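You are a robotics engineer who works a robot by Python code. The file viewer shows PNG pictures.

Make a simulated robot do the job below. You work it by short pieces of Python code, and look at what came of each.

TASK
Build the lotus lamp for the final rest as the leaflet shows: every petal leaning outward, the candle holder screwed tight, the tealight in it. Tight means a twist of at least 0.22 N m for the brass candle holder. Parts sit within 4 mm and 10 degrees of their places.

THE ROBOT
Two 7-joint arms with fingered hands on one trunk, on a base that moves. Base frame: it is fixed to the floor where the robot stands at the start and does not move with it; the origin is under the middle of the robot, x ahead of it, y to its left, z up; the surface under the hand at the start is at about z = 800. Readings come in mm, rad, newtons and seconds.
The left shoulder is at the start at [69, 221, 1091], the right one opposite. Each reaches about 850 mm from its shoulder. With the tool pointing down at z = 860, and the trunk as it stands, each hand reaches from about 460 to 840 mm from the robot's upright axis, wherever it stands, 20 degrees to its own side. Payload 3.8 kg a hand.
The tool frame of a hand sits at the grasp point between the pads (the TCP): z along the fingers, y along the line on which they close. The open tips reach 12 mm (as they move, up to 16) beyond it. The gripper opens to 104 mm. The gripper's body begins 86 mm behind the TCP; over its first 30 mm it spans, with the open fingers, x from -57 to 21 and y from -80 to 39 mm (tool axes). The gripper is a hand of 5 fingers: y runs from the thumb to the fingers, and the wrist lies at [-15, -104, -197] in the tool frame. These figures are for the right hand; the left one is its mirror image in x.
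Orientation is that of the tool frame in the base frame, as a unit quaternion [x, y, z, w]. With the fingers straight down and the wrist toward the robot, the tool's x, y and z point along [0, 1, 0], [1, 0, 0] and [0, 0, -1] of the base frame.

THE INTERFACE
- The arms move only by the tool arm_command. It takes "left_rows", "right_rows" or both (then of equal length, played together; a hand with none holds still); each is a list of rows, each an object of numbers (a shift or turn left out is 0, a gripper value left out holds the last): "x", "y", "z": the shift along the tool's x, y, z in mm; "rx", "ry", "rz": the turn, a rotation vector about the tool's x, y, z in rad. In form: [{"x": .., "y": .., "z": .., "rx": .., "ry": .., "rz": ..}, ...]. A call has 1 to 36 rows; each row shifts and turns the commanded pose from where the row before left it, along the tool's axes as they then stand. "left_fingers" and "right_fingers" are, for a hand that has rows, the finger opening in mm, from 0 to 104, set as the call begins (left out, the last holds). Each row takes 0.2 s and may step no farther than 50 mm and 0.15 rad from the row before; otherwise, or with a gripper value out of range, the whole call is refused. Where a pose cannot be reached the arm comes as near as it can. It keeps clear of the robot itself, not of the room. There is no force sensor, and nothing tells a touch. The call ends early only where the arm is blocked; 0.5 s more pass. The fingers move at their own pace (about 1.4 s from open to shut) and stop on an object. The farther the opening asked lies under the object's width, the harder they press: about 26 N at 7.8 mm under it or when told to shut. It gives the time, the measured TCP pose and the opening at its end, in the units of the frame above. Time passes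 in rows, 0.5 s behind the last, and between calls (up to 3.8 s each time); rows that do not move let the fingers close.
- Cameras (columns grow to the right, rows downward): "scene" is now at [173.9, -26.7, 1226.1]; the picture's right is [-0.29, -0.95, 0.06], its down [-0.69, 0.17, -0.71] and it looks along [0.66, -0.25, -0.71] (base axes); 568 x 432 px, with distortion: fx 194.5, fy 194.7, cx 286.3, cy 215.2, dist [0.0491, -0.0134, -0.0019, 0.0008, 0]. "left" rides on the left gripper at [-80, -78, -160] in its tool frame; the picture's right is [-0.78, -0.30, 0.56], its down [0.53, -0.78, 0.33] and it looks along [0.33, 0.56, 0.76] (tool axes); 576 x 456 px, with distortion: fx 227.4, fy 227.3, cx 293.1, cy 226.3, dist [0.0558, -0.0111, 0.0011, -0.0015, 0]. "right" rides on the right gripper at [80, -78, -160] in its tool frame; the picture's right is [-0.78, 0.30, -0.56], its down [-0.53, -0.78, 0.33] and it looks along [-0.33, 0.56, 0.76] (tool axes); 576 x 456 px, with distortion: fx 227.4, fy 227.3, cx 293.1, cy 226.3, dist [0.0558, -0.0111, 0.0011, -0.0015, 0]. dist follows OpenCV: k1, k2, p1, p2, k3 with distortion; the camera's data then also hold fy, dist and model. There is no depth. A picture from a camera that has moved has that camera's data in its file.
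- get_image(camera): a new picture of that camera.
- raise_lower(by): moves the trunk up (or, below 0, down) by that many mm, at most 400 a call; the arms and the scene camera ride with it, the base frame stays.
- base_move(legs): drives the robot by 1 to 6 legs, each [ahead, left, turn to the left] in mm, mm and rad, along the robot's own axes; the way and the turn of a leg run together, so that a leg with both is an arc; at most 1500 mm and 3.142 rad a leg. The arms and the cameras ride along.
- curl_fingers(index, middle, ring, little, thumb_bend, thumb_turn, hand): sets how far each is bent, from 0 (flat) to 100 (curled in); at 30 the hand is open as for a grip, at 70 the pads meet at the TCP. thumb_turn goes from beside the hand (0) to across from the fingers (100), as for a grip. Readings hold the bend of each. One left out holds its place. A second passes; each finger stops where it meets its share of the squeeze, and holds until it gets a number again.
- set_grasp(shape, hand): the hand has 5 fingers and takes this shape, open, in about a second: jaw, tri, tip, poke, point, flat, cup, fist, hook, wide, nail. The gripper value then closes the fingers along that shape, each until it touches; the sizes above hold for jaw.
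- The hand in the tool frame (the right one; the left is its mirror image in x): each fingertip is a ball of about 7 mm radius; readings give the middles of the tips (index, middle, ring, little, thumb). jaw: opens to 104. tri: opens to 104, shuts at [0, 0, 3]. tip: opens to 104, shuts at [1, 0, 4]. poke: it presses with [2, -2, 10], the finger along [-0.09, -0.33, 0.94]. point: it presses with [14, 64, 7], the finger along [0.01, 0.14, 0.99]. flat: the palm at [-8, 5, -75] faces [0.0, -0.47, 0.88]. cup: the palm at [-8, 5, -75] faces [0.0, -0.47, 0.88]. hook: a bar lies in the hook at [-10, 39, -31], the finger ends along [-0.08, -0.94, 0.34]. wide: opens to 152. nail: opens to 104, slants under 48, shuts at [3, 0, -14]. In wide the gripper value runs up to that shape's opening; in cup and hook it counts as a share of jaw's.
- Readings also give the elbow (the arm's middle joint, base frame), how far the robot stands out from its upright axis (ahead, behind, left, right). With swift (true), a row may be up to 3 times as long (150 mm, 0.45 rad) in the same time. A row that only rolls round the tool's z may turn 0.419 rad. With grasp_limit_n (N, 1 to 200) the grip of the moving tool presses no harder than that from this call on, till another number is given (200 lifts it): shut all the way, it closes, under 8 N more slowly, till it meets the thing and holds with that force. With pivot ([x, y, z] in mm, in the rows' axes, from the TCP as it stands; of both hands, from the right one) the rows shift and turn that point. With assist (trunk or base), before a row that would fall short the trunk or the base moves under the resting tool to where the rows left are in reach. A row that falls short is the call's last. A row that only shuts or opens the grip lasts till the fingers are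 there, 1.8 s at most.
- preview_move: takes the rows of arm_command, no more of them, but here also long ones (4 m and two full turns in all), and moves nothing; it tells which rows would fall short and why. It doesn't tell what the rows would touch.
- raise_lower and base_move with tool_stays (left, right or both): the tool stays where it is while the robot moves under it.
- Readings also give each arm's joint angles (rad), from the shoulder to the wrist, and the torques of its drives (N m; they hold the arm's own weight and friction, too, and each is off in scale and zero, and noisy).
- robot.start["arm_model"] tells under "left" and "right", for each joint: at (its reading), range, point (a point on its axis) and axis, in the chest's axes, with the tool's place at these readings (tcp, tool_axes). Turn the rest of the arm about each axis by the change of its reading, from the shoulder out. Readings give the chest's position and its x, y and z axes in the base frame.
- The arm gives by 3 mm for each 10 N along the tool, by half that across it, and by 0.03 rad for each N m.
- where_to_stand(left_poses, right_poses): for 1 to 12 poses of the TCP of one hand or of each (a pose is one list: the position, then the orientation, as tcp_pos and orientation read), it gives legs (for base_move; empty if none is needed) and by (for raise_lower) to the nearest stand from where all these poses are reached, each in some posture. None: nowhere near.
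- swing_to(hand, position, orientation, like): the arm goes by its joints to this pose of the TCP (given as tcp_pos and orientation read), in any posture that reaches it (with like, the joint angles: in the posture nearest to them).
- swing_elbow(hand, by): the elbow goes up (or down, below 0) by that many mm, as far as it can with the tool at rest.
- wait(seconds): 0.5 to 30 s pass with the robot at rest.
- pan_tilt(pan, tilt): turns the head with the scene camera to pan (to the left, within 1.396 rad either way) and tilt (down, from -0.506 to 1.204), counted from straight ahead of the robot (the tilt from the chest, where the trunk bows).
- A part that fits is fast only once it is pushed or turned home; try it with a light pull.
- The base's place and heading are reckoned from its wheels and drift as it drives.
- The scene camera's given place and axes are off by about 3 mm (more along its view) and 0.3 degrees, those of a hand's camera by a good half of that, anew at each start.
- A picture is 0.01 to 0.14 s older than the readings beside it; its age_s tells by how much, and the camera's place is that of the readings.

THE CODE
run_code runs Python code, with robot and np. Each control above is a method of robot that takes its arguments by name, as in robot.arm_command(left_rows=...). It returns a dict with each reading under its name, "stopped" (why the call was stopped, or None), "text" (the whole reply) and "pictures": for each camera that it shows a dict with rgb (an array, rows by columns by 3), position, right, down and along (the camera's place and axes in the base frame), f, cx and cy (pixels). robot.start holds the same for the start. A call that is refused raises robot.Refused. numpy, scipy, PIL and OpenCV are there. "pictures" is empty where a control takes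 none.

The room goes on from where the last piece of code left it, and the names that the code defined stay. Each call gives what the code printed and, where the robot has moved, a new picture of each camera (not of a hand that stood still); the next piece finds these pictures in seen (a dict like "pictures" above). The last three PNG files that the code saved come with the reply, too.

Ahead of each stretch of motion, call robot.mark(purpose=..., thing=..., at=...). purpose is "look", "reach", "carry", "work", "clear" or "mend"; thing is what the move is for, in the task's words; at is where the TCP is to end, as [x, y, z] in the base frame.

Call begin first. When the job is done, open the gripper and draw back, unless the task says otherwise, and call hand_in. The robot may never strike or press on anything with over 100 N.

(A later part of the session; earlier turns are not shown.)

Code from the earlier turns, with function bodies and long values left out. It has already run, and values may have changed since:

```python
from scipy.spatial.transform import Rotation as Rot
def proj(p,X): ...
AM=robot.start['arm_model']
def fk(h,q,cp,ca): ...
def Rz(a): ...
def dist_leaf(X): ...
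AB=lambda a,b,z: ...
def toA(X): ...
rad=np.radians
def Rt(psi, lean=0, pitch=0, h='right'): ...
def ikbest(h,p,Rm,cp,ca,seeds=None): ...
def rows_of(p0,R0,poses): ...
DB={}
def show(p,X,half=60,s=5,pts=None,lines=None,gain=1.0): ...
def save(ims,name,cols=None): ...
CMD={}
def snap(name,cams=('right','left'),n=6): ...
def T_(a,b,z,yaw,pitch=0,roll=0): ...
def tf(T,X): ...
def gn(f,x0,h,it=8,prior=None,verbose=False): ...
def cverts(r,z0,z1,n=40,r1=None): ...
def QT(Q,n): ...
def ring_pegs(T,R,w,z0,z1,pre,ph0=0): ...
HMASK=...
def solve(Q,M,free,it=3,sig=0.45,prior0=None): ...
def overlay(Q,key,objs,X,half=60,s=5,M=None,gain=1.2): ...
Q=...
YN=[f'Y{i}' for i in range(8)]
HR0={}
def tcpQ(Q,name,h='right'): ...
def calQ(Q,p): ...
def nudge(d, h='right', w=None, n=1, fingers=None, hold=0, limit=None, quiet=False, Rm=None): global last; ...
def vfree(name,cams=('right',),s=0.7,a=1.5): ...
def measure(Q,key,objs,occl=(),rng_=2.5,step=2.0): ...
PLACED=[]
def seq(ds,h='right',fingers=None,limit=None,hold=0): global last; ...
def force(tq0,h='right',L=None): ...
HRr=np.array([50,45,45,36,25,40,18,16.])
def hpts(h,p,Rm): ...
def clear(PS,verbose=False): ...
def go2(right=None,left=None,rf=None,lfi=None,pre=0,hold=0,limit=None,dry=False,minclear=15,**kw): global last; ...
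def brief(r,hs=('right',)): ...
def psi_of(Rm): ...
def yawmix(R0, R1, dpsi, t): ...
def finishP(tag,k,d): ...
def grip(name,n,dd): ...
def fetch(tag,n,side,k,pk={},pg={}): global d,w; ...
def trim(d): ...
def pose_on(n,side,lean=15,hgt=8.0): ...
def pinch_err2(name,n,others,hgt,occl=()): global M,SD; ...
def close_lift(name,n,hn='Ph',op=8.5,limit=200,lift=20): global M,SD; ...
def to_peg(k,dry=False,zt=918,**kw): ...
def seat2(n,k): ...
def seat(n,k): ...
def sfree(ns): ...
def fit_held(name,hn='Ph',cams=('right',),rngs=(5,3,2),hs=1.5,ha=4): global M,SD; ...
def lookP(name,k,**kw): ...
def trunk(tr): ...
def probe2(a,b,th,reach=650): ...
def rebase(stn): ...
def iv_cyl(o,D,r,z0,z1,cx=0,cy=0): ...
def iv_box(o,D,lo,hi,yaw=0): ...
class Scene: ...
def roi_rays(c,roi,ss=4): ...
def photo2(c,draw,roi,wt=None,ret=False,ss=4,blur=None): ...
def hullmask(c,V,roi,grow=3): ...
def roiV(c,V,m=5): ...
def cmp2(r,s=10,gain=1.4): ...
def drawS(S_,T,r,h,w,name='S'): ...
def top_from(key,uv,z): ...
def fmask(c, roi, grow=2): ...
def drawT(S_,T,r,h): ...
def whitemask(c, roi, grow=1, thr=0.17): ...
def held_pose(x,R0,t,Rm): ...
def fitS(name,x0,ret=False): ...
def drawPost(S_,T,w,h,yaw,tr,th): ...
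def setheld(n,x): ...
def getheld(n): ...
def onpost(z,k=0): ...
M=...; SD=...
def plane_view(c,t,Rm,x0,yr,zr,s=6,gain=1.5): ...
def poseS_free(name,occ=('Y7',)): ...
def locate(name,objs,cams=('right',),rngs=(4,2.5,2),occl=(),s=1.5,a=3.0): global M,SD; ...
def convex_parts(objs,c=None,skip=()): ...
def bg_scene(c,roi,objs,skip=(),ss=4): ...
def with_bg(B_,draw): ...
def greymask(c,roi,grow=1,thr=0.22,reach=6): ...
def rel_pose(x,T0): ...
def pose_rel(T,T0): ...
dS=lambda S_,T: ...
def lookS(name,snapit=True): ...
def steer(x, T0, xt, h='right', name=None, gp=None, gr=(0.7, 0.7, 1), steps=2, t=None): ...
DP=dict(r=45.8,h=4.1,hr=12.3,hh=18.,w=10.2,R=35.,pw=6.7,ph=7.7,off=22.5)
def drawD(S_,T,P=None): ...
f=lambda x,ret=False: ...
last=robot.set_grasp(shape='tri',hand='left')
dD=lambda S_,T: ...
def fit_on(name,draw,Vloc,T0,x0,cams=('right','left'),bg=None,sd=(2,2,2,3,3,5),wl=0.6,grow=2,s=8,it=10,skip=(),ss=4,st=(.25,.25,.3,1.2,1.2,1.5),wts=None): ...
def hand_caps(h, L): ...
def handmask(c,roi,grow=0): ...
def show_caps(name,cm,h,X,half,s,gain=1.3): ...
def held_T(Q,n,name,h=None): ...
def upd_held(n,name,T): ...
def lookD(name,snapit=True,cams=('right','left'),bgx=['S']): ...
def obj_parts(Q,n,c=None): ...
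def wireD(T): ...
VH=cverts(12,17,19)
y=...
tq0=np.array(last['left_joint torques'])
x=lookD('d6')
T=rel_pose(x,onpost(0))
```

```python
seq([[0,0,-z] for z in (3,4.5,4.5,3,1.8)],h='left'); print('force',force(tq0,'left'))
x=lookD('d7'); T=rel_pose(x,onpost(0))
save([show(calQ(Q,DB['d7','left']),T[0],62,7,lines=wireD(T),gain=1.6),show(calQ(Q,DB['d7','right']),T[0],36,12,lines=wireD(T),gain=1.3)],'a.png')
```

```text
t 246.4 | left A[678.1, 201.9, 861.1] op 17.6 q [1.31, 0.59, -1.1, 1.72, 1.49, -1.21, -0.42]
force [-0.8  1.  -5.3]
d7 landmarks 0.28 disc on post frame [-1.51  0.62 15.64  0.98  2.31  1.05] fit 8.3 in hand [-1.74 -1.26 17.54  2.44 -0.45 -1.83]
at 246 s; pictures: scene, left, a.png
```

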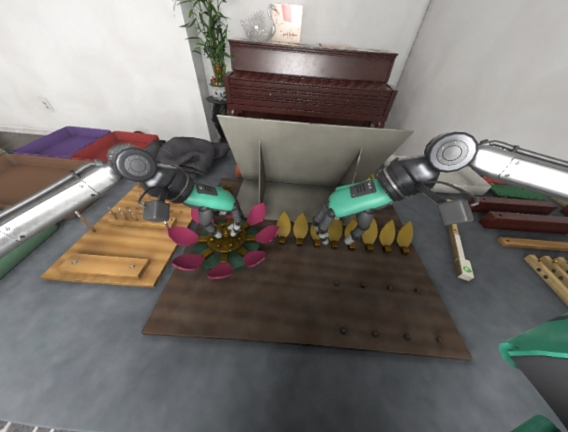

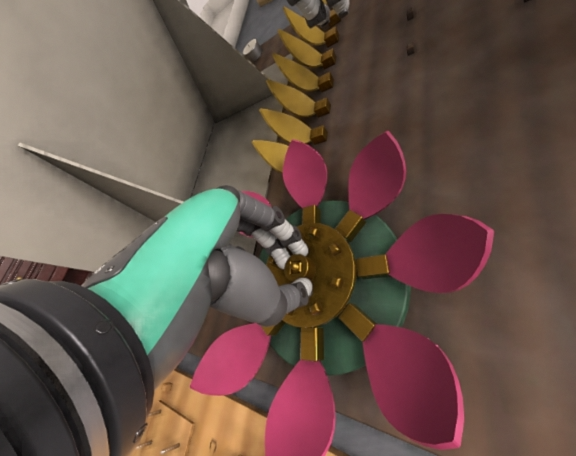

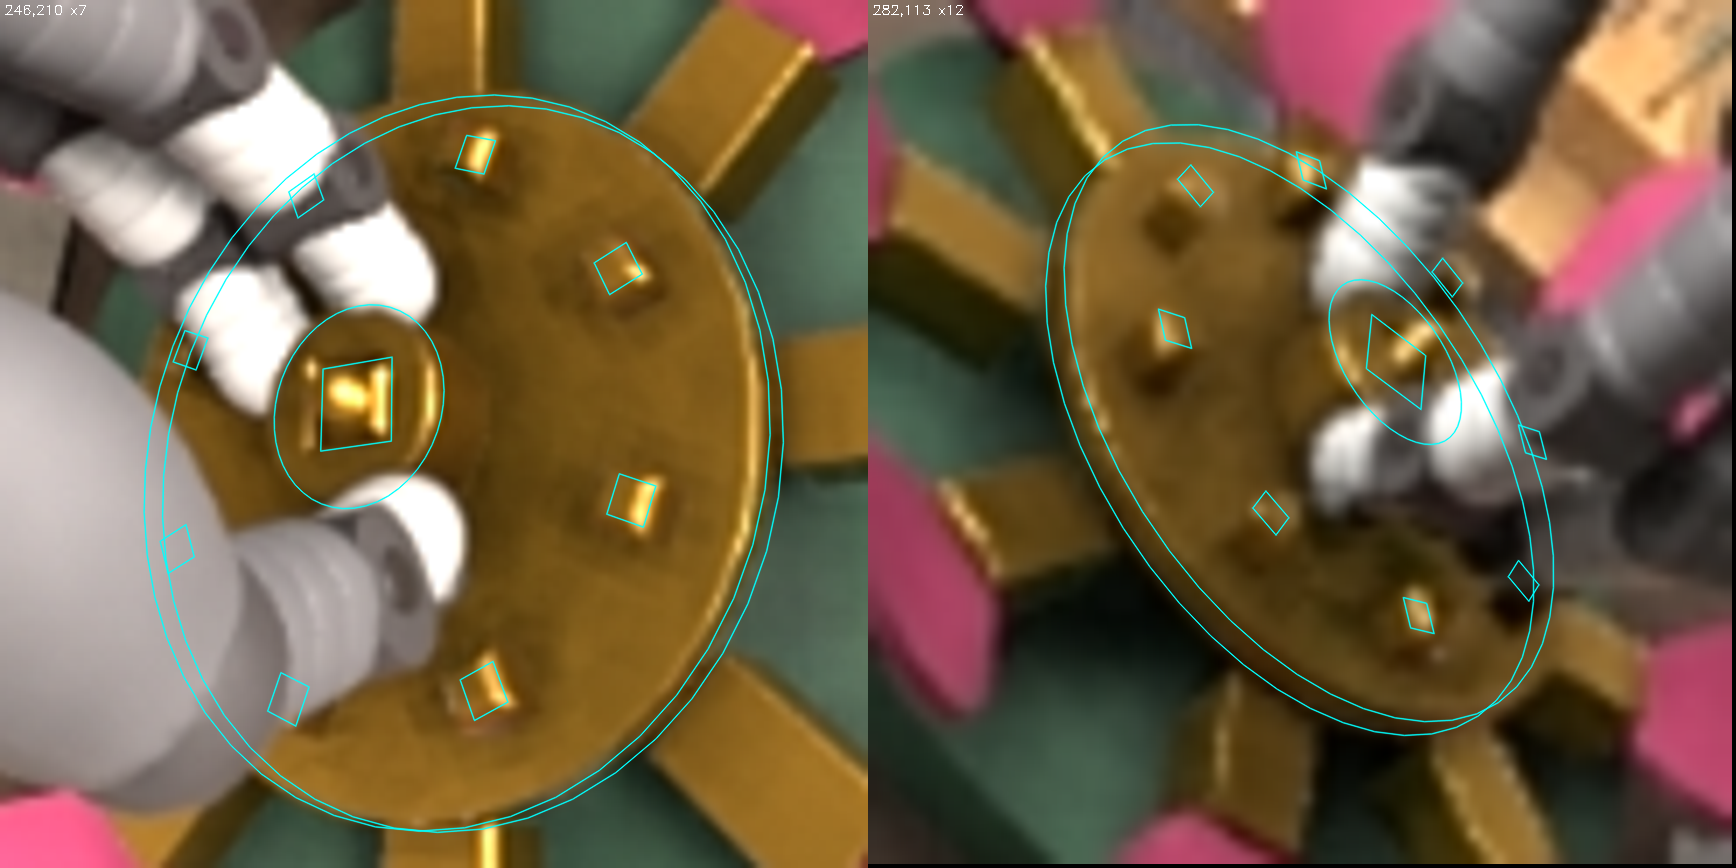

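```python
cands=[]
for k in DB:
    if 'avg' not in DB[k] or k[0]=='leaf': continue
    c=calQ(Q,DB[k]); X=AB(879.5,270,822); u=proj(c,X); d=np.linalg.norm(X-c['position'])
    if 25<u[0]<550 and 25<u[1]<430 and d<480:
        ui=u.round().astype(int)
        if k[1]!='scene' and HMASK[k[1]][ui[1],ui[0]]: continue
        cands.append((round(d),k))
cands.sort(); print(cands[:40])
seenk=[];sel=[]
for d,k in cands:
    p=DB[k]['position']
    if all(np.linalg.norm(p-q)>35 for q in seenk): seenk.append(p); sel.append(k)
print(sel); Q.update({'C.a':879.5,'C.b':270,'C.r':22.5,'C.h':17})
save([overlay(Q,k,['C'],AB(879.5,270,822),30,6,gain=1.6) for k in sel[:12]],'a.png',4)
```

```text
[(256, ('p1_e', 'right')), (256, ('p1_f', 'right')), (256, ('p1_s', 'right')), (257, ('p1_k', 'right')), (257, ('p1_p', 'right')), (258, ('p1_g', 'right')), (259, ('p1_d', 'right')), (259, ('p1_i', 'right')), (259, ('p1_p2', 'right')), (261, ('p1_h2', 'right')), (263, ('p1_c', 'right')), (263, ('p1_h3', 'right')), (268, ('p1_h', 'right')), (325, ('p4_s', 'right')), (327, ('p4_i', 'right')), (330, ('p4_h3', 'right')), (331, ('p4_h2', 'right')), (335, ('p4_h', 'right')), (352, ('p6_i', 'right')), (352, ('p6_s', 'right')), (357, ('p6_h2', 'right')), (359, ('p6_h', 'right'))]
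[('p1_e', 'right'), ('p4_s', 'right'), ('p6_i', 'right')]
at 246 s; pictures: a.png
```

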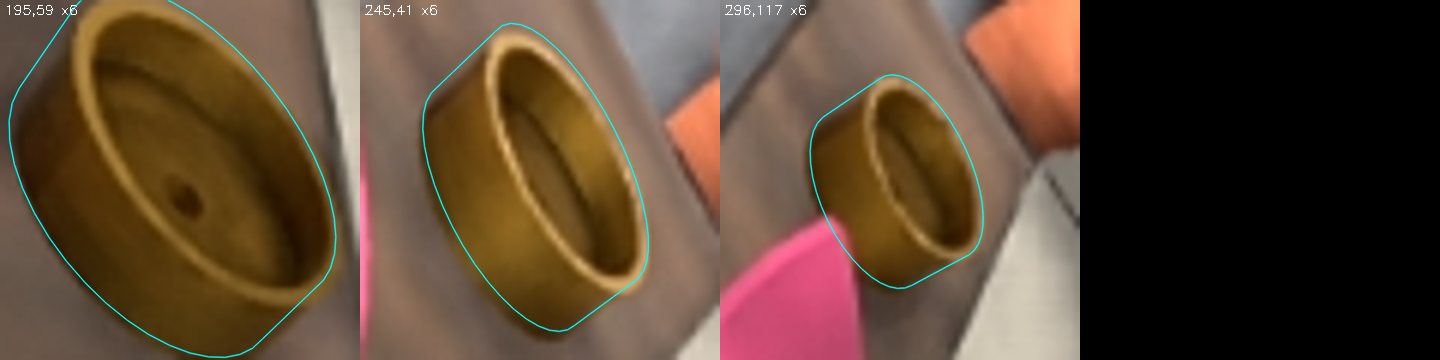

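```python
CP=dict(r=22.3,h=17.5,ri=19.8,fl=8.,hr=2.7)
def drawC(S_,T,P=None):
    P=P or CP; S_.frame(T); o,D=S_.o,S_.D
    t0,t1,f0,_=iv_cyl(o,D,P['r'],0,P['h']); m=t0<t1; h0,h1,_,g1=iv_cyl(o,D,P['ri'],P['fl'],60); ins=m&(h0<=t0)&(h1>t0)
    S_.put(m&~ins&(f0==0),t0,'Ct'); S_.put(m&~ins&(f0==1),t0,'C~',S_.ang(t0)); S_.put(ins&(g1==1),h1,'Ci~',S_.ang(h1))
    X=o+D*h1[:,None]; rr=np.hypot(X[:,0],X[:,1]); fl=ins&(g1==0); S_.put(fl&(rr<P['hr']),h1,'Ch'); S_.put(fl&(rr>=P['hr']),h1,'Cf~',np.clip(2*(rr/P['ri'])**3-1,-1,1))
names=['r','h','ri','fl','hr']; ims=[]
for k in [('p1_e','right'),('p4_s','right')]:
    c=calQ(Q,DB[k]); V=tf(QT(Q,'C'),cverts(23.5,0,19)); roi=roiV(c,V,6); wt=hullmask(c,V,roi,3)
    f=lambda x,ret=False:photo2(c,lambda S_:drawC(S_,T_(x[0],x[1],813,0),dict(zip(names,x[2:]))),roi,wt,ret)
    x,e=gn(f,[879,269]+[CP[n] for n in names],[.3,.3,.2,.3,.2,.4,.2],it=12); print(k,x.round(2),round(e,1)); ims+=cmp2(f(x,True),5,1.5)
save(ims,'a.png',4)
cp=np.array(last['chest position']);ca=np.array(last['chest axes'])
def clr(h,p,Rm,q):
    pts=fk(h,q,cp,ca)[2]; X=np.vstack([hpts(h,p,Rm),pts[3]+(pts[5]-pts[3])*np.linspace(0,1,6)[:,None]]); return round(float((dist_leaf(X)-np.r_[HRr,[50]*6]).min()))
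for nm,p,rng2 in(('holder',AB(879,269.5,827),range(-70,31,10)),('lamp',AB(676.5,201.8,877),range(-160,101,20))):
    o=[]
    for ps in rng2:
        Rm=Rt(ps,h='left'); m,q=ikbest('left',p,Rm,cp,ca); o.append((ps,round(float(m),2),clr('left',p,Rm,q),round(q[6],1)))
    print(nm,o)
print(AM['left']['range'])
```

```text
('p1_e', 'right') [877.69 269.49  22.47  17.62  20.1    7.72   3.11] 6.0
('p4_s', 'right') [875.47 268.98  22.26  17.7   19.91   7.89   4.05] 3.9
holder [(-70, -0.38, 1, np.float64(-1.4)), (-60, -0.26, 6, np.float64(-1.3)), (-50, -0.15, 12, np.float64(-1.1)), (-40, -0.04, 18, np.float64(-0.9)), (-30, 0.46, 23, np.float64(-0.5)), (-20, 0.53, 29, np.float64(-0.2)), (-10, 0.55, 31, np.float64(0.2)), (0, 0.55, 21, np.float64(0.5)), (10, 0.53, 8, np.float64(0.7)), (20, 0.49, -7, np.float64(0.9)), (30, 0.43, -23, np.float64(1.1))]
lamp [(-160, 0.15, -15, np.float64(-2.3)), (-140, 0.3, 7, np.float64(-2.0)), (-120, 0.49, 43, np.float64(-1.7)), (-100, 0.6, 79, np.float64(-1.2)), (-80, 0.6, 107, np.float64(-0.8)), (-60, 0.64, 121, np.float64(-0.4)), (-40, 0.64, 123, np.float64(0.0)), (-20, 0.54, 129, np.float64(0.4)), (0, 0.5, 137, np.float64(1.0)), (20, 0.52, 147, np.float64(1.5)), (40, 0.54, 115, np.float64(2.0)), (60, 0.5, 78, np.float64(2.2)), (80, 0.4, 47, np.float64(2.5)), (100, 0.31, 23, np.float64(2.6))]
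[[-1.15192, 2.96706], [-0.40143, 2.56563], [-2.56563, 2.56563], [0.03491, 2.51327], [-2.86234, 2.86234], [-2.00713, 2.00713], [-3.00197, 3.00197]]
at 246 s; pictures: a.png
```

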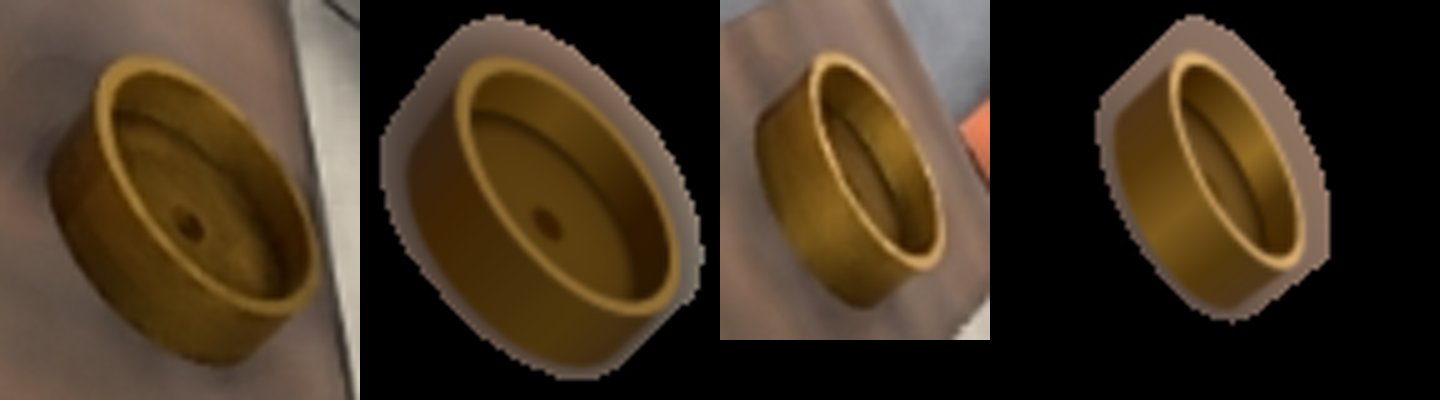

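```python
CP.update(r=22.4,h=17.7,ri=20.0,fl=7.8,hr=3.1); Q.update({'C.a':877.,'C.b':269.3,'C.r':22.4,'C.h':17.7})
p0,R0=CMD['left']; R1=Rt(-15,h='left'); dp=psi_of(R1)-psi_of(R0); pC=AB(877,269.3,827)
robot.mark(purpose="clear",thing="brass disc",at=(p0+[0,0,45]).tolist())
nudge([0,0,1.2],h='left',fingers=29); p0=CMD['left'][0]
go2(left=[(p0+[0,0,32],R0)],v=30,ease=False)
robot.mark(purpose="reach",thing="brass candle holder",at=pC.tolist())
W=[(p0+[0,0,50],R0),(AB(730,270,918),yawmix(R0,R1,dp,.6)),(AB(830,292,905),R1),(AB(873,276,872),R1),(pC+[0,0,32],R1)]
go2(left=W,lfi=62); print(last['left_fingertips'])
snap('c1')
save([overlay(Q,('c1','left'),['C'],pC,70,5,gain=1.5),overlay(Q,('c1','right'),['B','S'],AB(676,202,850),40,9)],'a.png')
```

```text
t 247.7 | left A[678.2, 202.9, 861.2] op 30.1 q [1.31, 0.59, -1.1, 1.71, 1.49, -1.21, -0.42]
rows 2 clear leaflet/other hand (112, 167) 
t 248.5 | left A[678.5, 202.6, 890.9] op 29.7 q [1.35, 0.58, -1.07, 1.72, 1.52, -1.26, -0.39]
   err left [ 0.9  0.3 -0.7]
rows 10 clear leaflet/other hand (21, 170) 
t 251.0 | left A[876.1, 267.3, 858.1] op 62.3 q [1.52, 0.13, -1.14, 0.84, 1.12, -1.04, -0.01]
   err left [-0.9 -2.  -0.9]
[[-9.1, 37.9, 3.6], [9.0, 37.7, 3.9], [24.9, -6.5, -55.6], [35.0, -8.7, -62.0], [-0.5, -38.5, 3.5]]
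at 251 s; pictures: scene, left, a.png
```

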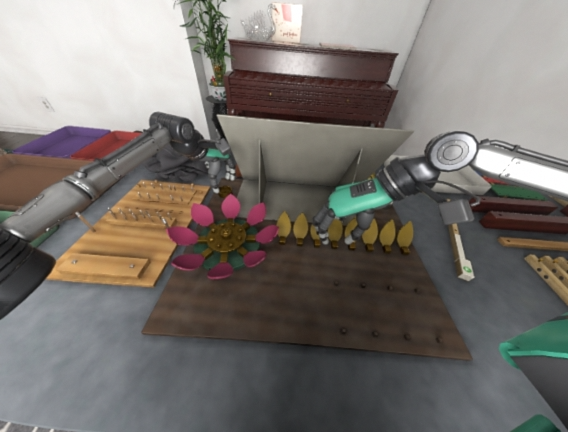

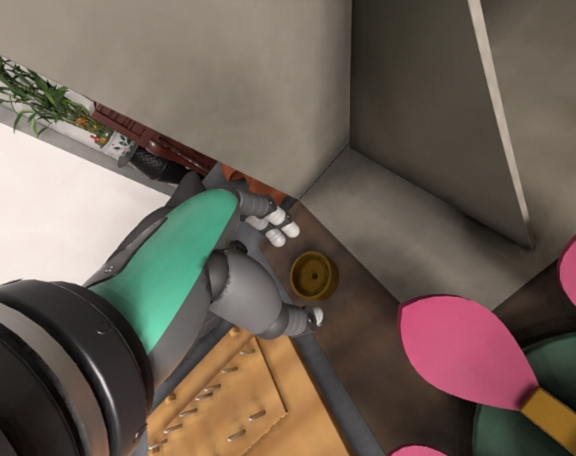

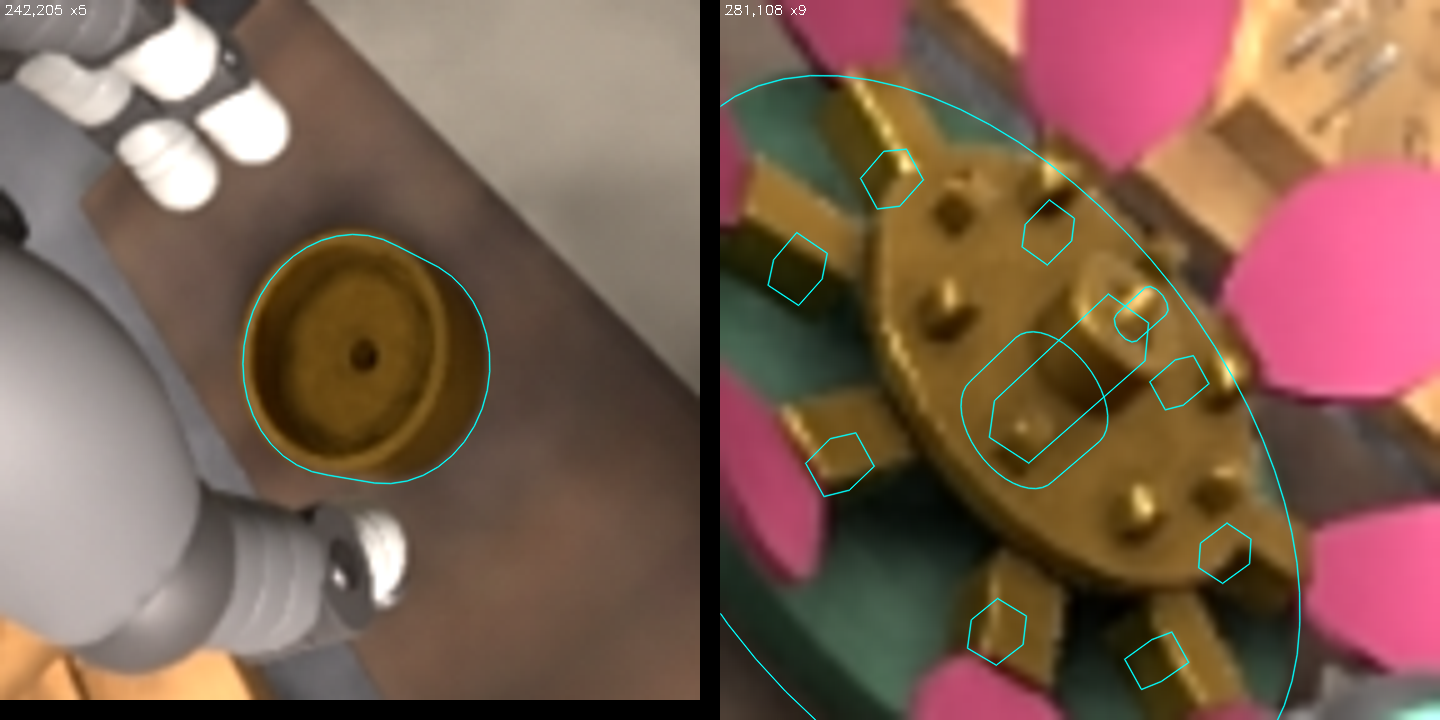

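```python
dC=lambda S_,T:drawC(S_,T); VC=cverts(22.8,0,18); T0=QT(Q,'C')
print(locate('c1',['B']+PLACED,('left',),s=1.2,a=2.5),[round(Q[f'v.c1.left.{i}'],1) for i in range(6)])
x,e,ims=fit_on('c1',dC,VC,T0,[0]*6,cams=('left',),bg=[],sd=(3,3,.02,.02,.02,.02),wl=1,st=(.3,.3,.02,.02,.02,.02),it=6); print(x.round(2),e)
t,Rm=tcpQ(Q,'c1','left'); T=rel_pose(x,T0); d=Rm.T@(T[0]-t); print('tcp',toA(t),'holder bottom in tool',d.round(2))
Q.update({'C.a':toA(T[0])[0],'C.b':toA(T[0])[1]}); T0=QT(Q,'C')
d=Rm@((d-[0,0.3,13.7])*[.85,.85,1]); p0,R0=CMD['left']
go2(left=[(p0+d*[1,1,.5],R0),(p0+d,R0)],v=14)
snap('c2',('left',)); print(locate('c2',['B']+PLACED,('left',),s=1.2,a=2.5))
x,e,ims=fit_on('c2',dC,VC,T0,[0]*6,cams=('left',),bg=[],sd=(3,3,.02,.02,.02,.02),wl=1,st=(.3,.3,.02,.02,.02,.02),it=6); print(x.round(2),e)
t,Rm=tcpQ(Q,'c2','left'); T=rel_pose(x,T0); print('tcp',toA(t),'holder bottom in tool',(Rm.T@(T[0]-t)).round(2)); save(ims,'a.png')
```

```text
0.31736061849712804 [-0.0, -0.8, -0.5, 0.6, 0.6, 1.5]
[ 1.28 -0.65 -0.    0.   -0.    0.  ] 3.3442048170302336
tcp [877.32686453 266.75504609 858.08507051] holder bottom in tool [ 1.9   0.56 45.15]
rows 4 clear leaflet/other hand (25, 196) 
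t 252.3 | left A[879.1, 271.2, 826.8] op 62.3 q [1.48, 0.11, -1.14, 0.78, 1.11, -0.98, -0.05]
   err left [ 1.6  0.2 -0.8]
0.3126758758208169
[ 0.08  0.26  0.    0.   -0.   -0.  ] 3.1833226233754157
tcp [879.93545225 270.63174736 827.51876743] holder bottom in tool [-2.18 -1.05 14.56]
at 252 s; pictures: scene, left, a.png
```

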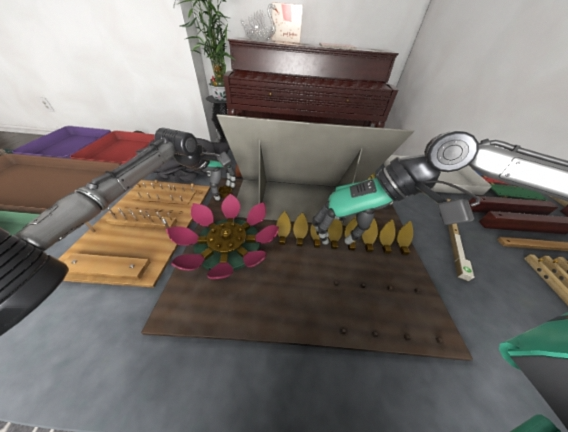

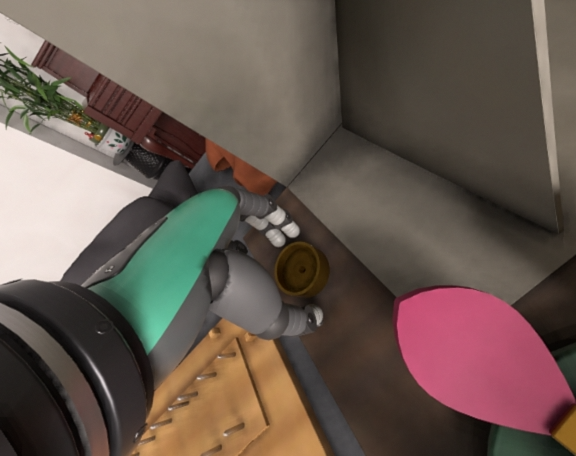

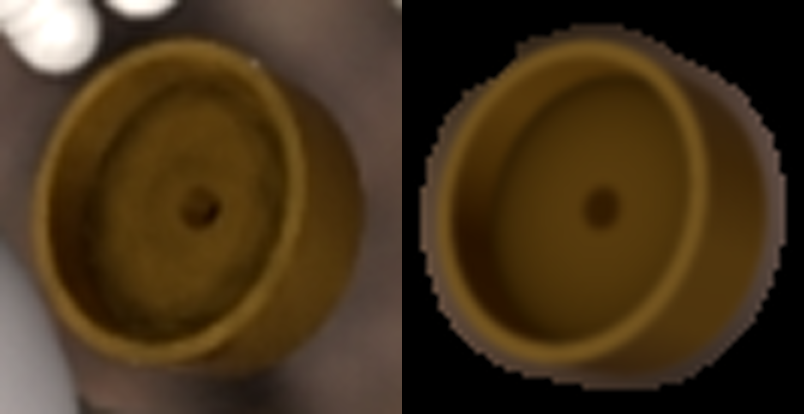

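```python
nudge(Rm@[-1.5,-0.8,1.2],h='left'); nudge([0,0,0],h='left',fingers=34,limit=200); print(last['left_fingertips'],last['left_bend'])
HR0['Ch']=Rm.T@T[1]; setheld('Ch',[0,0.3,13.5,0,0,0])
robot.mark(purpose="carry",thing="brass candle holder",at=AB(676.5,201.8,882).tolist())
nudge([0,0,22],h='left',n=3); print(last['left_fingertips'],last['left_bend'])
snap('c3',('left',)); print(locate('c3',['B']+PLACED,('left',),s=1.2,a=2.5))
x,e,ims=fit_on('c3',dC,VC,T0,pose_rel(held_T(Q,'Ch','c3'),T0),cams=('left',),bg=[],sd=(2,2,1,3,3,.02),wl=1,st=(.3,.3,.4,1,1,.02),it=8); upd_held('Ch','c3',rel_pose(x,T0)); print(x.round(2),e,getheld('Ch').round(2)); save(ims,'a.png')
```

```text
t 252.9 | left A[877.9, 269.0, 827.4] op 62.3 q [1.5, 0.13, -1.19, 0.81, 1.15, -0.97, -0.02]
t 254.9 | left A[877.1, 269.6, 826.0] op 37.6 q [1.5, 0.13, -1.19, 0.81, 1.14, -0.97, -0.02]
[[-9.4, 24.8, 4.0], [8.7, 25.8, 3.5], [24.5, -5.0, -64.8], [37.1, -6.4, -69.4], [0.4, -29.8, 2.7]] [56.0, 56.0, 100.0, 100.0, 55.0, 100.0]
t 256.0 | left A[876.0, 268.7, 850.7] op 36.2 q [1.52, 0.15, -1.18, 0.84, 1.14, -1.01, -0.0]
[[-9.4, 24.8, 4.0], [8.7, 25.8, 3.5], [24.5, -5.0, -64.8], [37.1, -5.4, -69.5], [-0.3, -27.7, 3.5]] [56.0, 56.0, 100.0, 100.0, 55.0, 100.0]
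0.30198927484402105
[-1.86  0.83 22.03 -0.37 -1.28 -0.03] 2.8149666947025054 [ 1.400e-01 -4.200e-01  1.432e+01 -1.260e+00  1.500e-01 -1.000e-02]
at 256 s; pictures: scene, left, a.png
```

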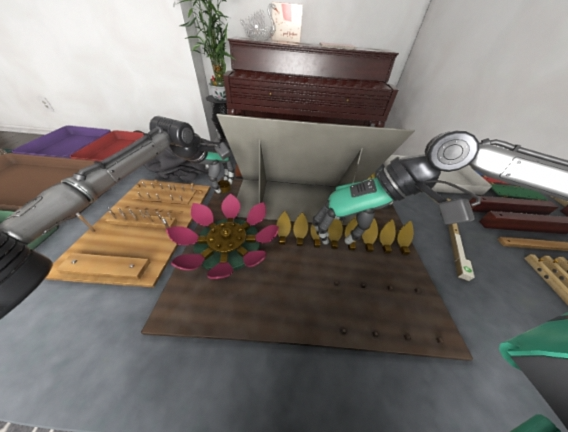

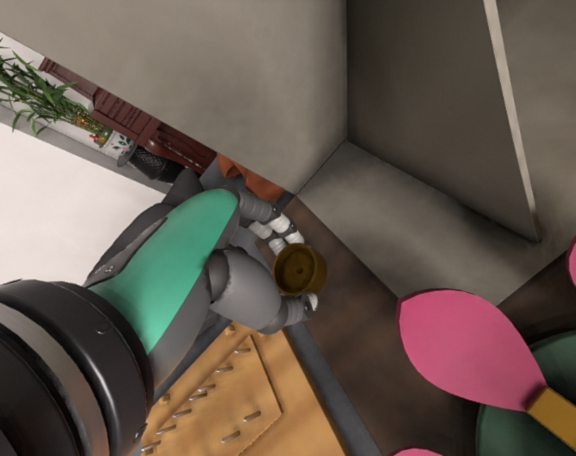

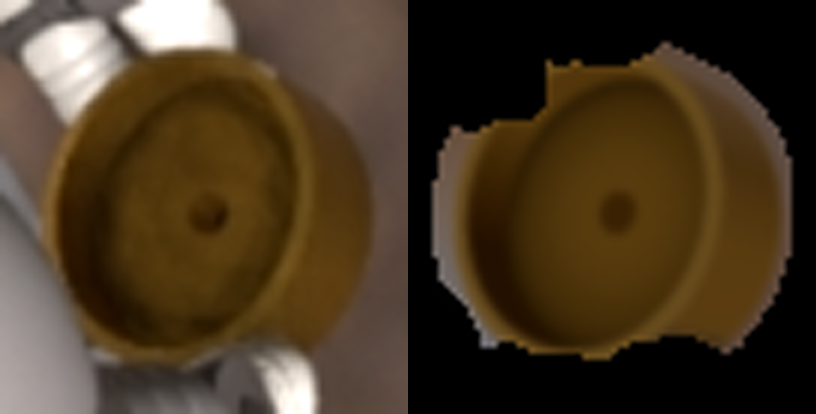

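```python
p0,R0=CMD['left']; R1=Rt(62,h='left'); dp=psi_of(R1)-psi_of(R0); p1=tf(onpost(45.5),[0,0,0])-R1@getheld('Ch')[:3]; print(toA(p1))
W=[(AB(858,282,890),R0),(AB(830,288,908),R0),(AB(755,262,908),yawmix(R0,R1,dp,.3)),(p1+AB(10,8,19),yawmix(R0,R1,dp,.9)),(p1+[0,0,10],R1),(p1,R1)]
go2(left=W,v=22,w=0.09); print(last['left_opening'],last['left_fingertips'])
Q.update({'D.a':Q['B.a'],'D.b':Q['B.b'],'D.yaw':Q['B.yaw'],'D.z':Q['zb']+Q['B.h']+14.6,'D.r':45.5})
_op3=obj_parts
def obj_parts(Q,n,c=None):
    if n=='Ds':
        T=QT(Q,'B'); T=(T[0]+[0,0,Q['B.h']+Q['Ds.z']],T[1]@Rz(rad(Q['Ds.yaw'])))
        D={'Dsd':(tf(T,cverts(Q['D.r'],0,4,64)),'brass'),'Dsh':(tf(T,cverts(12.4,4,18.4,40)),'brass')}; D.update(ring_pegs(T,Q['Ds.R'],6.9,4,12,'Dsp',22.5)); return D
    return _op3(Q,n,c)
Q.update({'Ds.z':14.6,'Ds.yaw':0.,'Ds.R':35.})
def lookC(name,snapit=True,cams=('right','left'),x0=None):
    if snapit: snap(name)
    e0=locate(name,['B']+PLACED,('right','left'),occl=['Ch','Ds']); T0=onpost(0); T=held_T(Q,'Ch',name); yw=pose_rel(T,T0)[5]; T0=(T0[0],T0[1]); 
    Zw=T[1]; tilt=Rot.align_vectors([T[1][:,2]],[T0[1][:,2]])[0].as_matrix(); spin=(tilt@T0[1]).T@T[1]
    x0=pose_rel((T[0],tilt@T0[1]),T0) if x0 is None else x0
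    x,e,ims=fit_on(name,dC,VC,T0,x0,cams=cams,bg=['B']+PLACED+['Ds'],sd=(2,2,2,3,3,.02),wl=1,wts={'right':.7},st=(.25,.25,.3,1,1,.02),it=8); T=rel_pose(x,T0); upd_held('Ch',name,(T[0],T[1]@spin))
    print(name,'landmarks %.2f'%e0,'holder on post frame',x.round(2)[:5],'fit %.1f'%e,'in hand',getheld('Ch').round(2),'psi %.1f'%psi_of(tcpQ(Q,name,'left')[1])); save(ims,'a.png'); return x
x=lookC('c4')
```

```text
[676.85236116 202.10718496 888.47944197]
rows 21 clear leaflet/other hand (25, 80) 
t 260.6 | left A[678.0, 201.1, 889.6] op 37.8 q [1.68, 0.26, -1.51, 1.75, 0.93, -1.98, 2.07]
   err left [ 1.1 -1.   1.1]
37.8 [[-9.4, 24.8, 4.0], [8.7, 25.8, 3.5], [24.5, -5.0, -64.8], [37.1, -5.4, -69.5], [-0.3, -27.7, 3.5]]
c4 landmarks 0.26 holder on post frame [ 1.44  0.23 46.46 -0.43 -1.26] fit 4.1 in hand [ 0.38 -0.66 14.41 -0.14 -0.81 -0.  ] psi 61.9
at 261 s; pictures: scene, left, a.png
```

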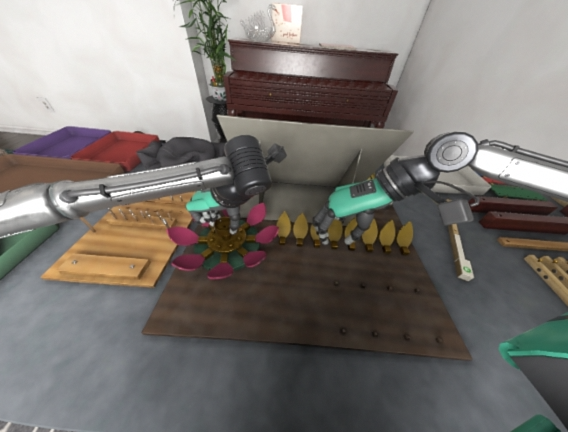

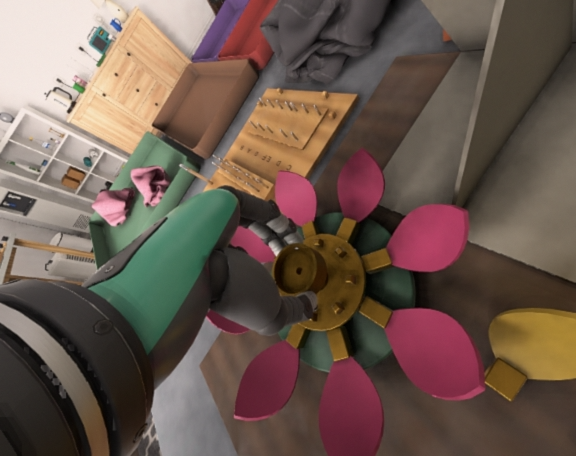

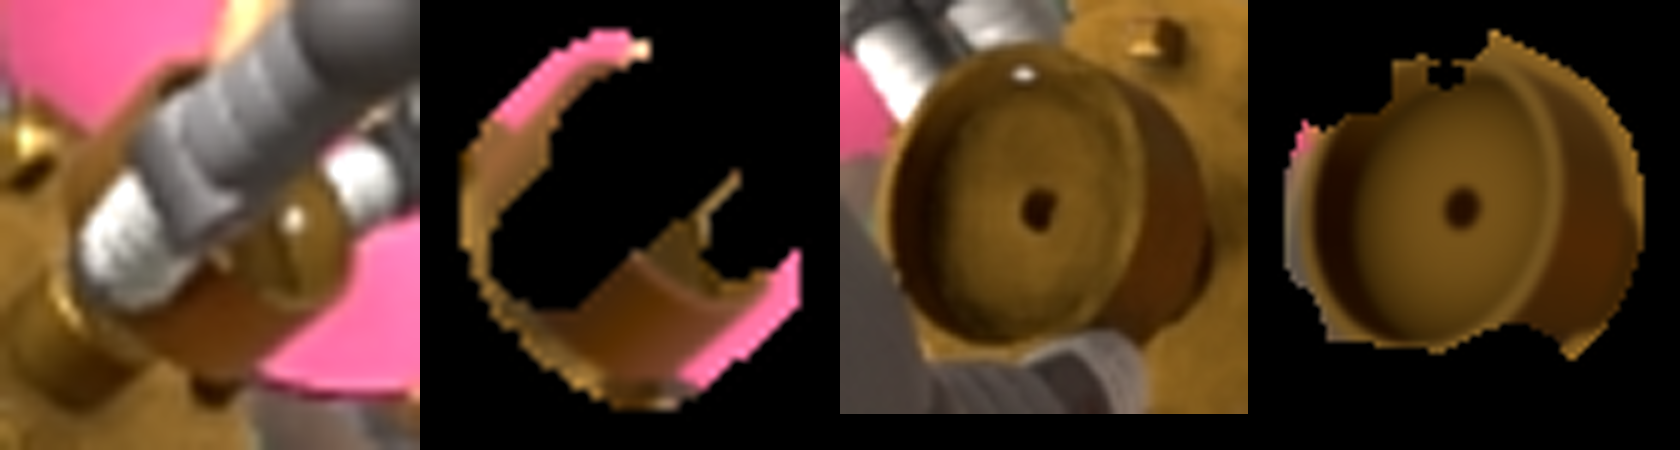

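```python
steer(x,onpost(0),[0,0,42.6,0,0,0],h='left',name='c4',steps=2,gp=0.75,gr=(0.6,0.6,0)); brief(last,('left',))
x=lookC('c5'); tq0=np.array(last['left_joint torques']); print(tq0)
```

```text
t 261.5 | left A[675.1, 200.9, 884.8] op 37.8 q [1.73, 0.26, -1.56, 1.75, 0.99, -1.95, 2.09]
c5 landmarks 0.25 holder on post frame [-0.29  0.11 42.85 -0.73 -0.07] fit 4.3 in hand [ 0.28 -0.9  14.29  0.41 -0.78  0.  ] psi 61.9
[15.67  0.08  7.28 -1.11 -0.8  -0.46  0.08]
at 261 s; pictures: scene, left, a.png
```

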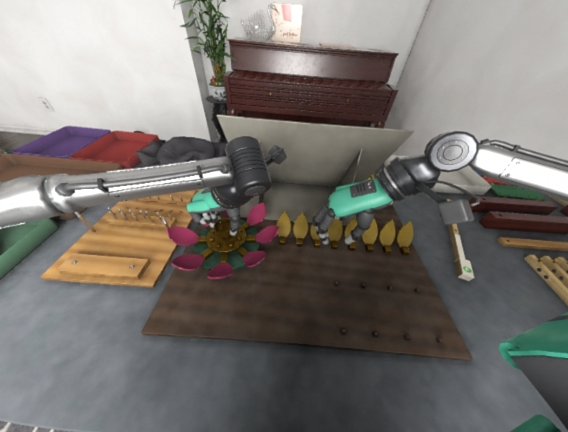

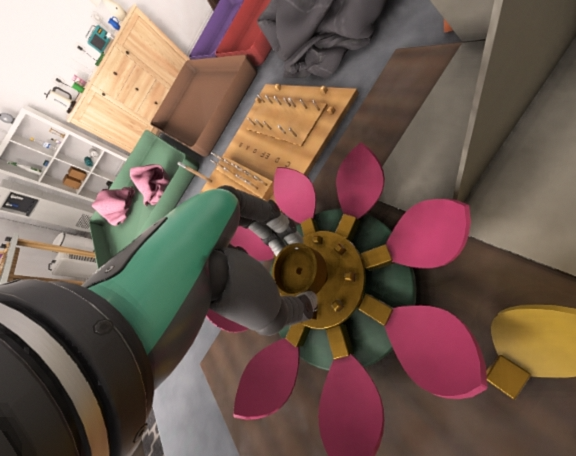

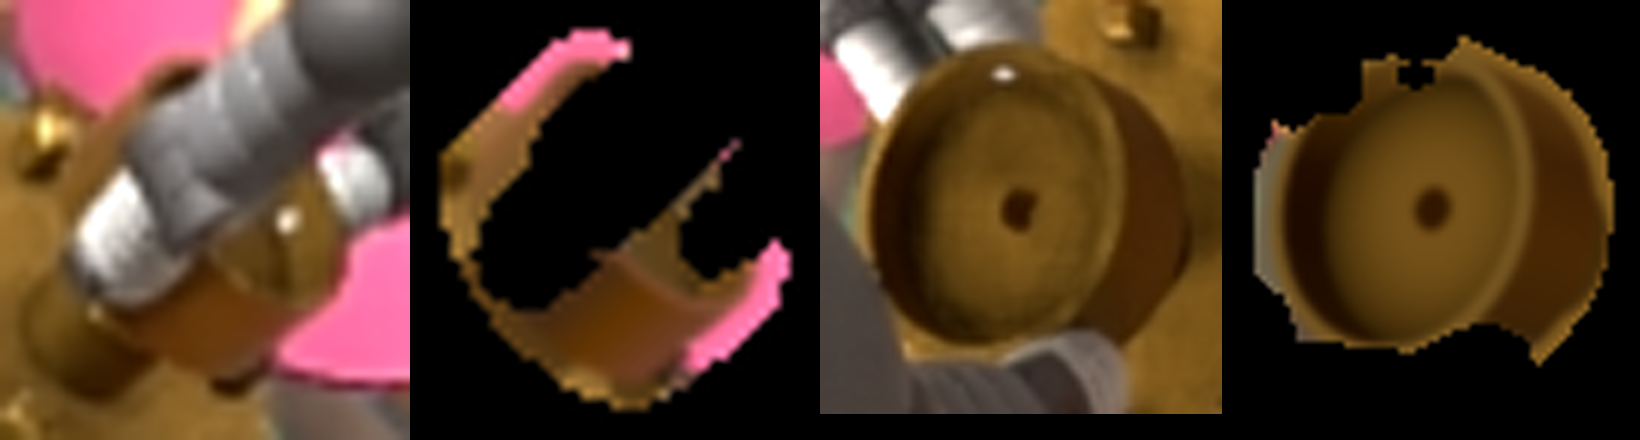

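```python
robot.mark(purpose="work",thing="brass candle holder",at=AB(676.5,201.8,877).tolist())
nudge([0,0,-6.0],h='left',n=4); print('force',force(tq0,'left'),last['left_joint torques'])
x=lookC('c6')
```

```text
t 262.7 | left A[677.0, 202.8, 881.1] op 37.7 q [1.83, 0.25, -1.67, 1.74, 1.09, -1.86, 2.15]
force [-0.   0.9 -2.7] [14.69, 0.36, 6.13, -1.45, -0.28, -0.44, 0.05]
c6 landmarks 0.26 holder on post frame [ 0.18 -0.32 38.44 -0.53 -0.57] fit 4.4 in hand [ 0.31 -0.94 13.75 -0.03 -0.99 -0.  ] psi 62.0
at 263 s; pictures: scene, left, a.png
```

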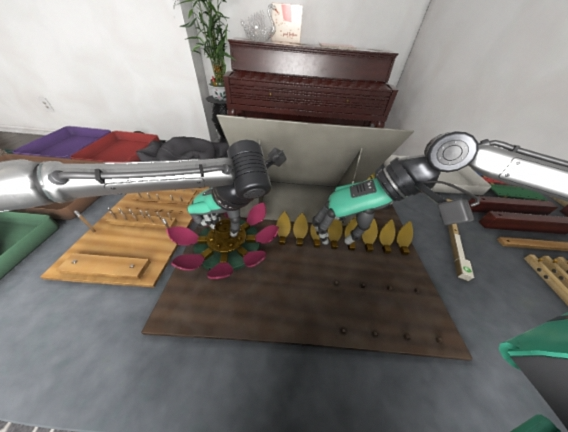

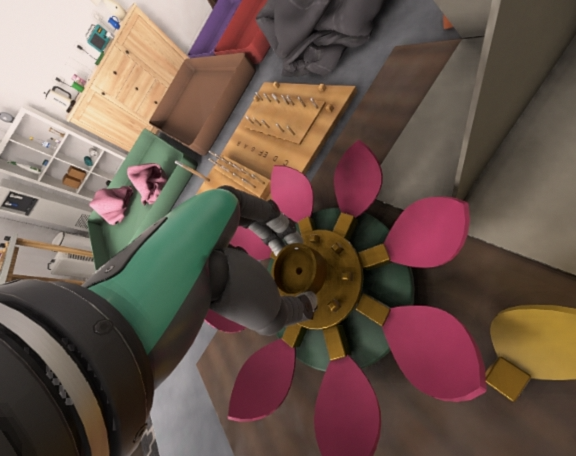

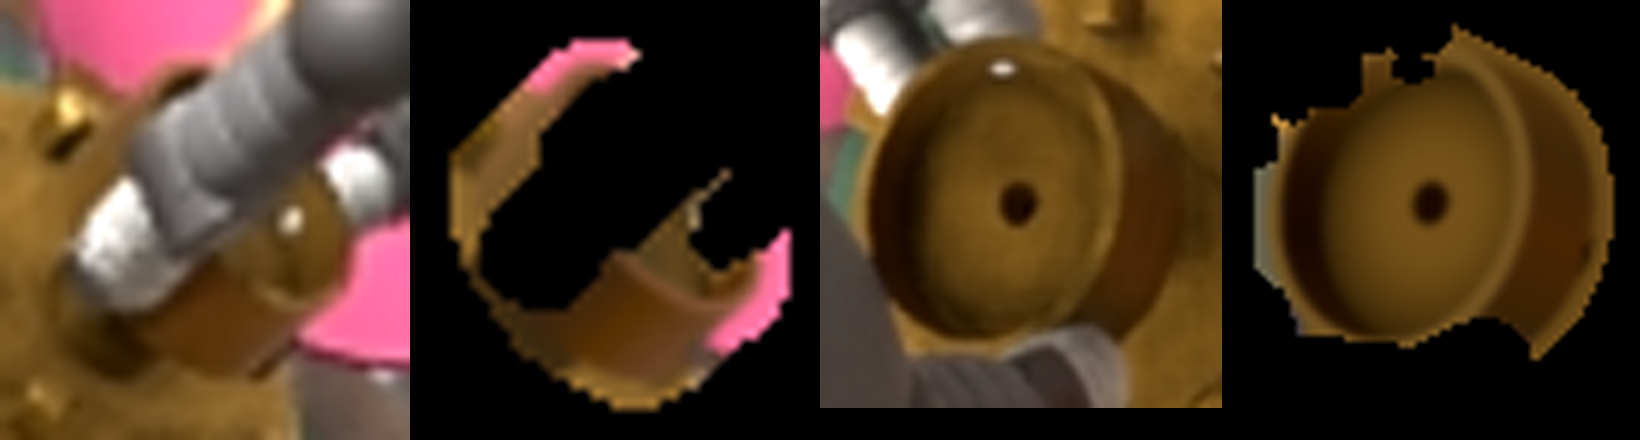

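```python
def turn(deg,dz=0,w=0.13,off=None,h='left',fingers=None,shift=(0,0,0),limit=None,hold=0,pre=0):
    global last
    p0,R0=CMD[h]; off=getheld('Ch')[:3] if off is None else np.array(off,float); ax=p0+R0@off; n=max(2,int(np.ceil(abs(rad(deg))/w+1)))
    sp=np.ones(n)
    if n>=4: sp[0]=sp[-1]=.5
    s=np.cumsum(sp)/sp.sum(); ps=[(ax+Rz(rad(deg)*u)@(p0-ax)+(np.array(shift,float)+[0,0,dz])*u,Rz(rad(deg)*u)@R0) for u in s]
    B={h+'_rows':[{}]*pre+rows_of(p0,R0,ps)+[{}]*hold}; t=robot.preview_move(**B)['text']; cl=clear({h:ps})
    if 'every row is in reach' not in t or min(cl)<15: raise RuntimeError(t.split('\n')[0]+str(cl))
    if fingers is not None: B[h+'_fingers']=fingers
    if limit is not None: B['grasp_limit_n']=limit
    last=robot.arm_command(**B); CMD[h]=ps[-1]; brief(last,(h,)); print('   clear',cl,'psi cmd %.1f'%psi_of(CMD[h][1]),'tq',last[h+'_joint torques'])
    if last['stopped']: raise RuntimeError('stopped')
def lookB(name,occl=('Ch','Ds'),cams=('right','left'),snapit=True):
    # follow the lamp if it has been nudged: camera poses from the rack petals, then the lamp
    global M,SD
    if snapit: snap(name,cams)
    Q0=dict(Q); F=vfree(name,cams,1.0,2.0); F.update({'B.a':3.0,'B.b':3.0,'B.yaw':4})
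    for rg in (5,3,2):
        M=sum([measure(Q,(name,c),['B']+PLACED+[y for y in YN if y not in TAKEN],occl,rng_=rg,step=2.5) for c in cams],[]); e,SD=solve(Q,M,F,prior0={k:Q0[k] for k in F if k[0]!='v'})
    print(name,'lamp',[round(Q[k],2) for k in('B.a','B.b','B.yaw')],'sd',[round(SD[k],2) for k in('B.a','B.b','B.yaw')],'fit %.2f'%e)
TAKEN=[]
lookB('c6',snapit=False)
turn(-70,dz=-1.8,w=0.11)
lookB('c7'); x=lookC('c7',False)
```

```text
c6 lamp [675.98, 202.19, 8.53] sd [np.float64(0.25), np.float64(0.12), np.float64(0.09)] fit 0.26
t 265.8 | left A[676.5, 201.3, 880.0] op 37.2 q [1.88, 0.65, -1.73, 2.01, 1.04, -1.07, 1.03]
   clear (78, 66) psi cmd -8.0 tq [12.08, -0.26, 5.22, -0.73, 0.04, 0.19, 0.09]
c7 lamp [676.81, 202.11, 8.61] sd [np.float64(0.29), np.float64(0.14), np.float64(0.07)] fit 0.23
c7 landmarks 0.25 holder on post frame [-0.06 -0.45 38.67 -0.04 -0.25] fit 3.2 in hand [ 0.71 -0.33 13.35 -0.06 -0.6  -0.  ] psi -7.9
at 266 s; pictures: scene, left, a.png
```

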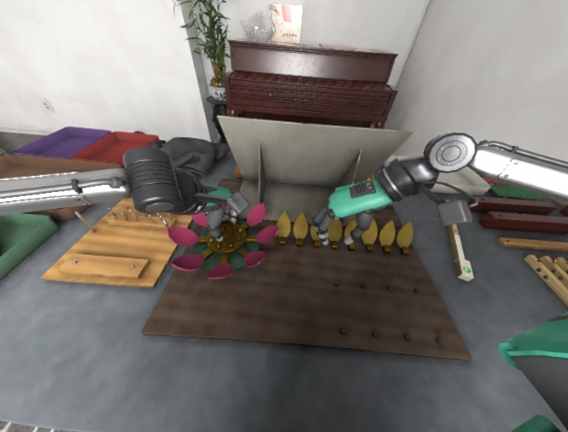

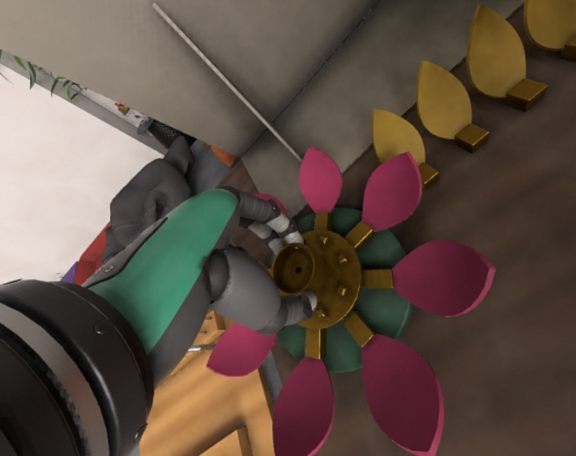

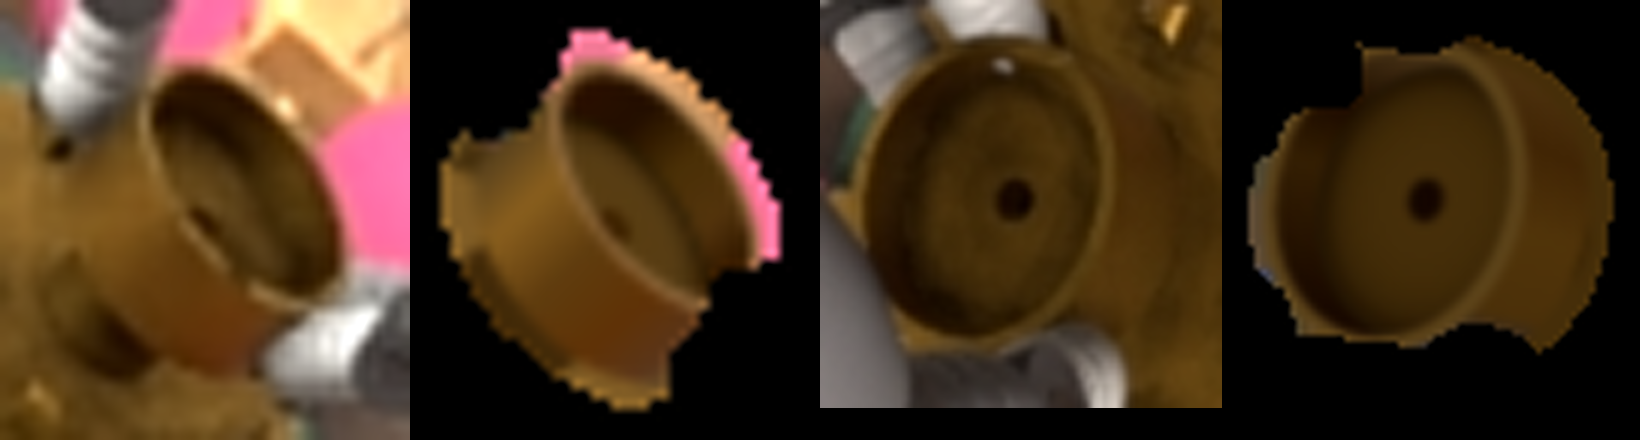

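```python
turn(-112,dz=-0.5,w=0.14)
lookB('c8'); x=lookC('c8',False); print(last['left_fingertips'])
```

```text
t 269.4 | left A[675.1, 200.4, 879.0] op 37.8 q [1.68, 0.33, -1.48, 1.2, 2.12, -1.59, -1.58]
   clear (47, 132) psi cmd -120.0 tq [16.12, 0.18, 4.57, -0.22, 0.53, -0.84, 0.21]
c8 lamp [676.8, 202.03, 8.44] sd [np.float64(0.43), np.float64(0.51), np.float64(0.08)] fit 0.28
c8 landmarks 0.28 holder on post frame [-0.53  0.27 38.45  0.18 -0.09] fit 5.3 in hand [ 1.25 -0.55 12.56  0.24 -0.8   0.  ] psi -120.0
[[-9.1, 25.3, 4.2], [9.0, 26.2, 4.1], [24.5, -5.0, -64.8], [37.1, -5.4, -69.5], [-0.3, -27.7, 3.5]]
at 269 s; pictures: scene, left, a.png
```

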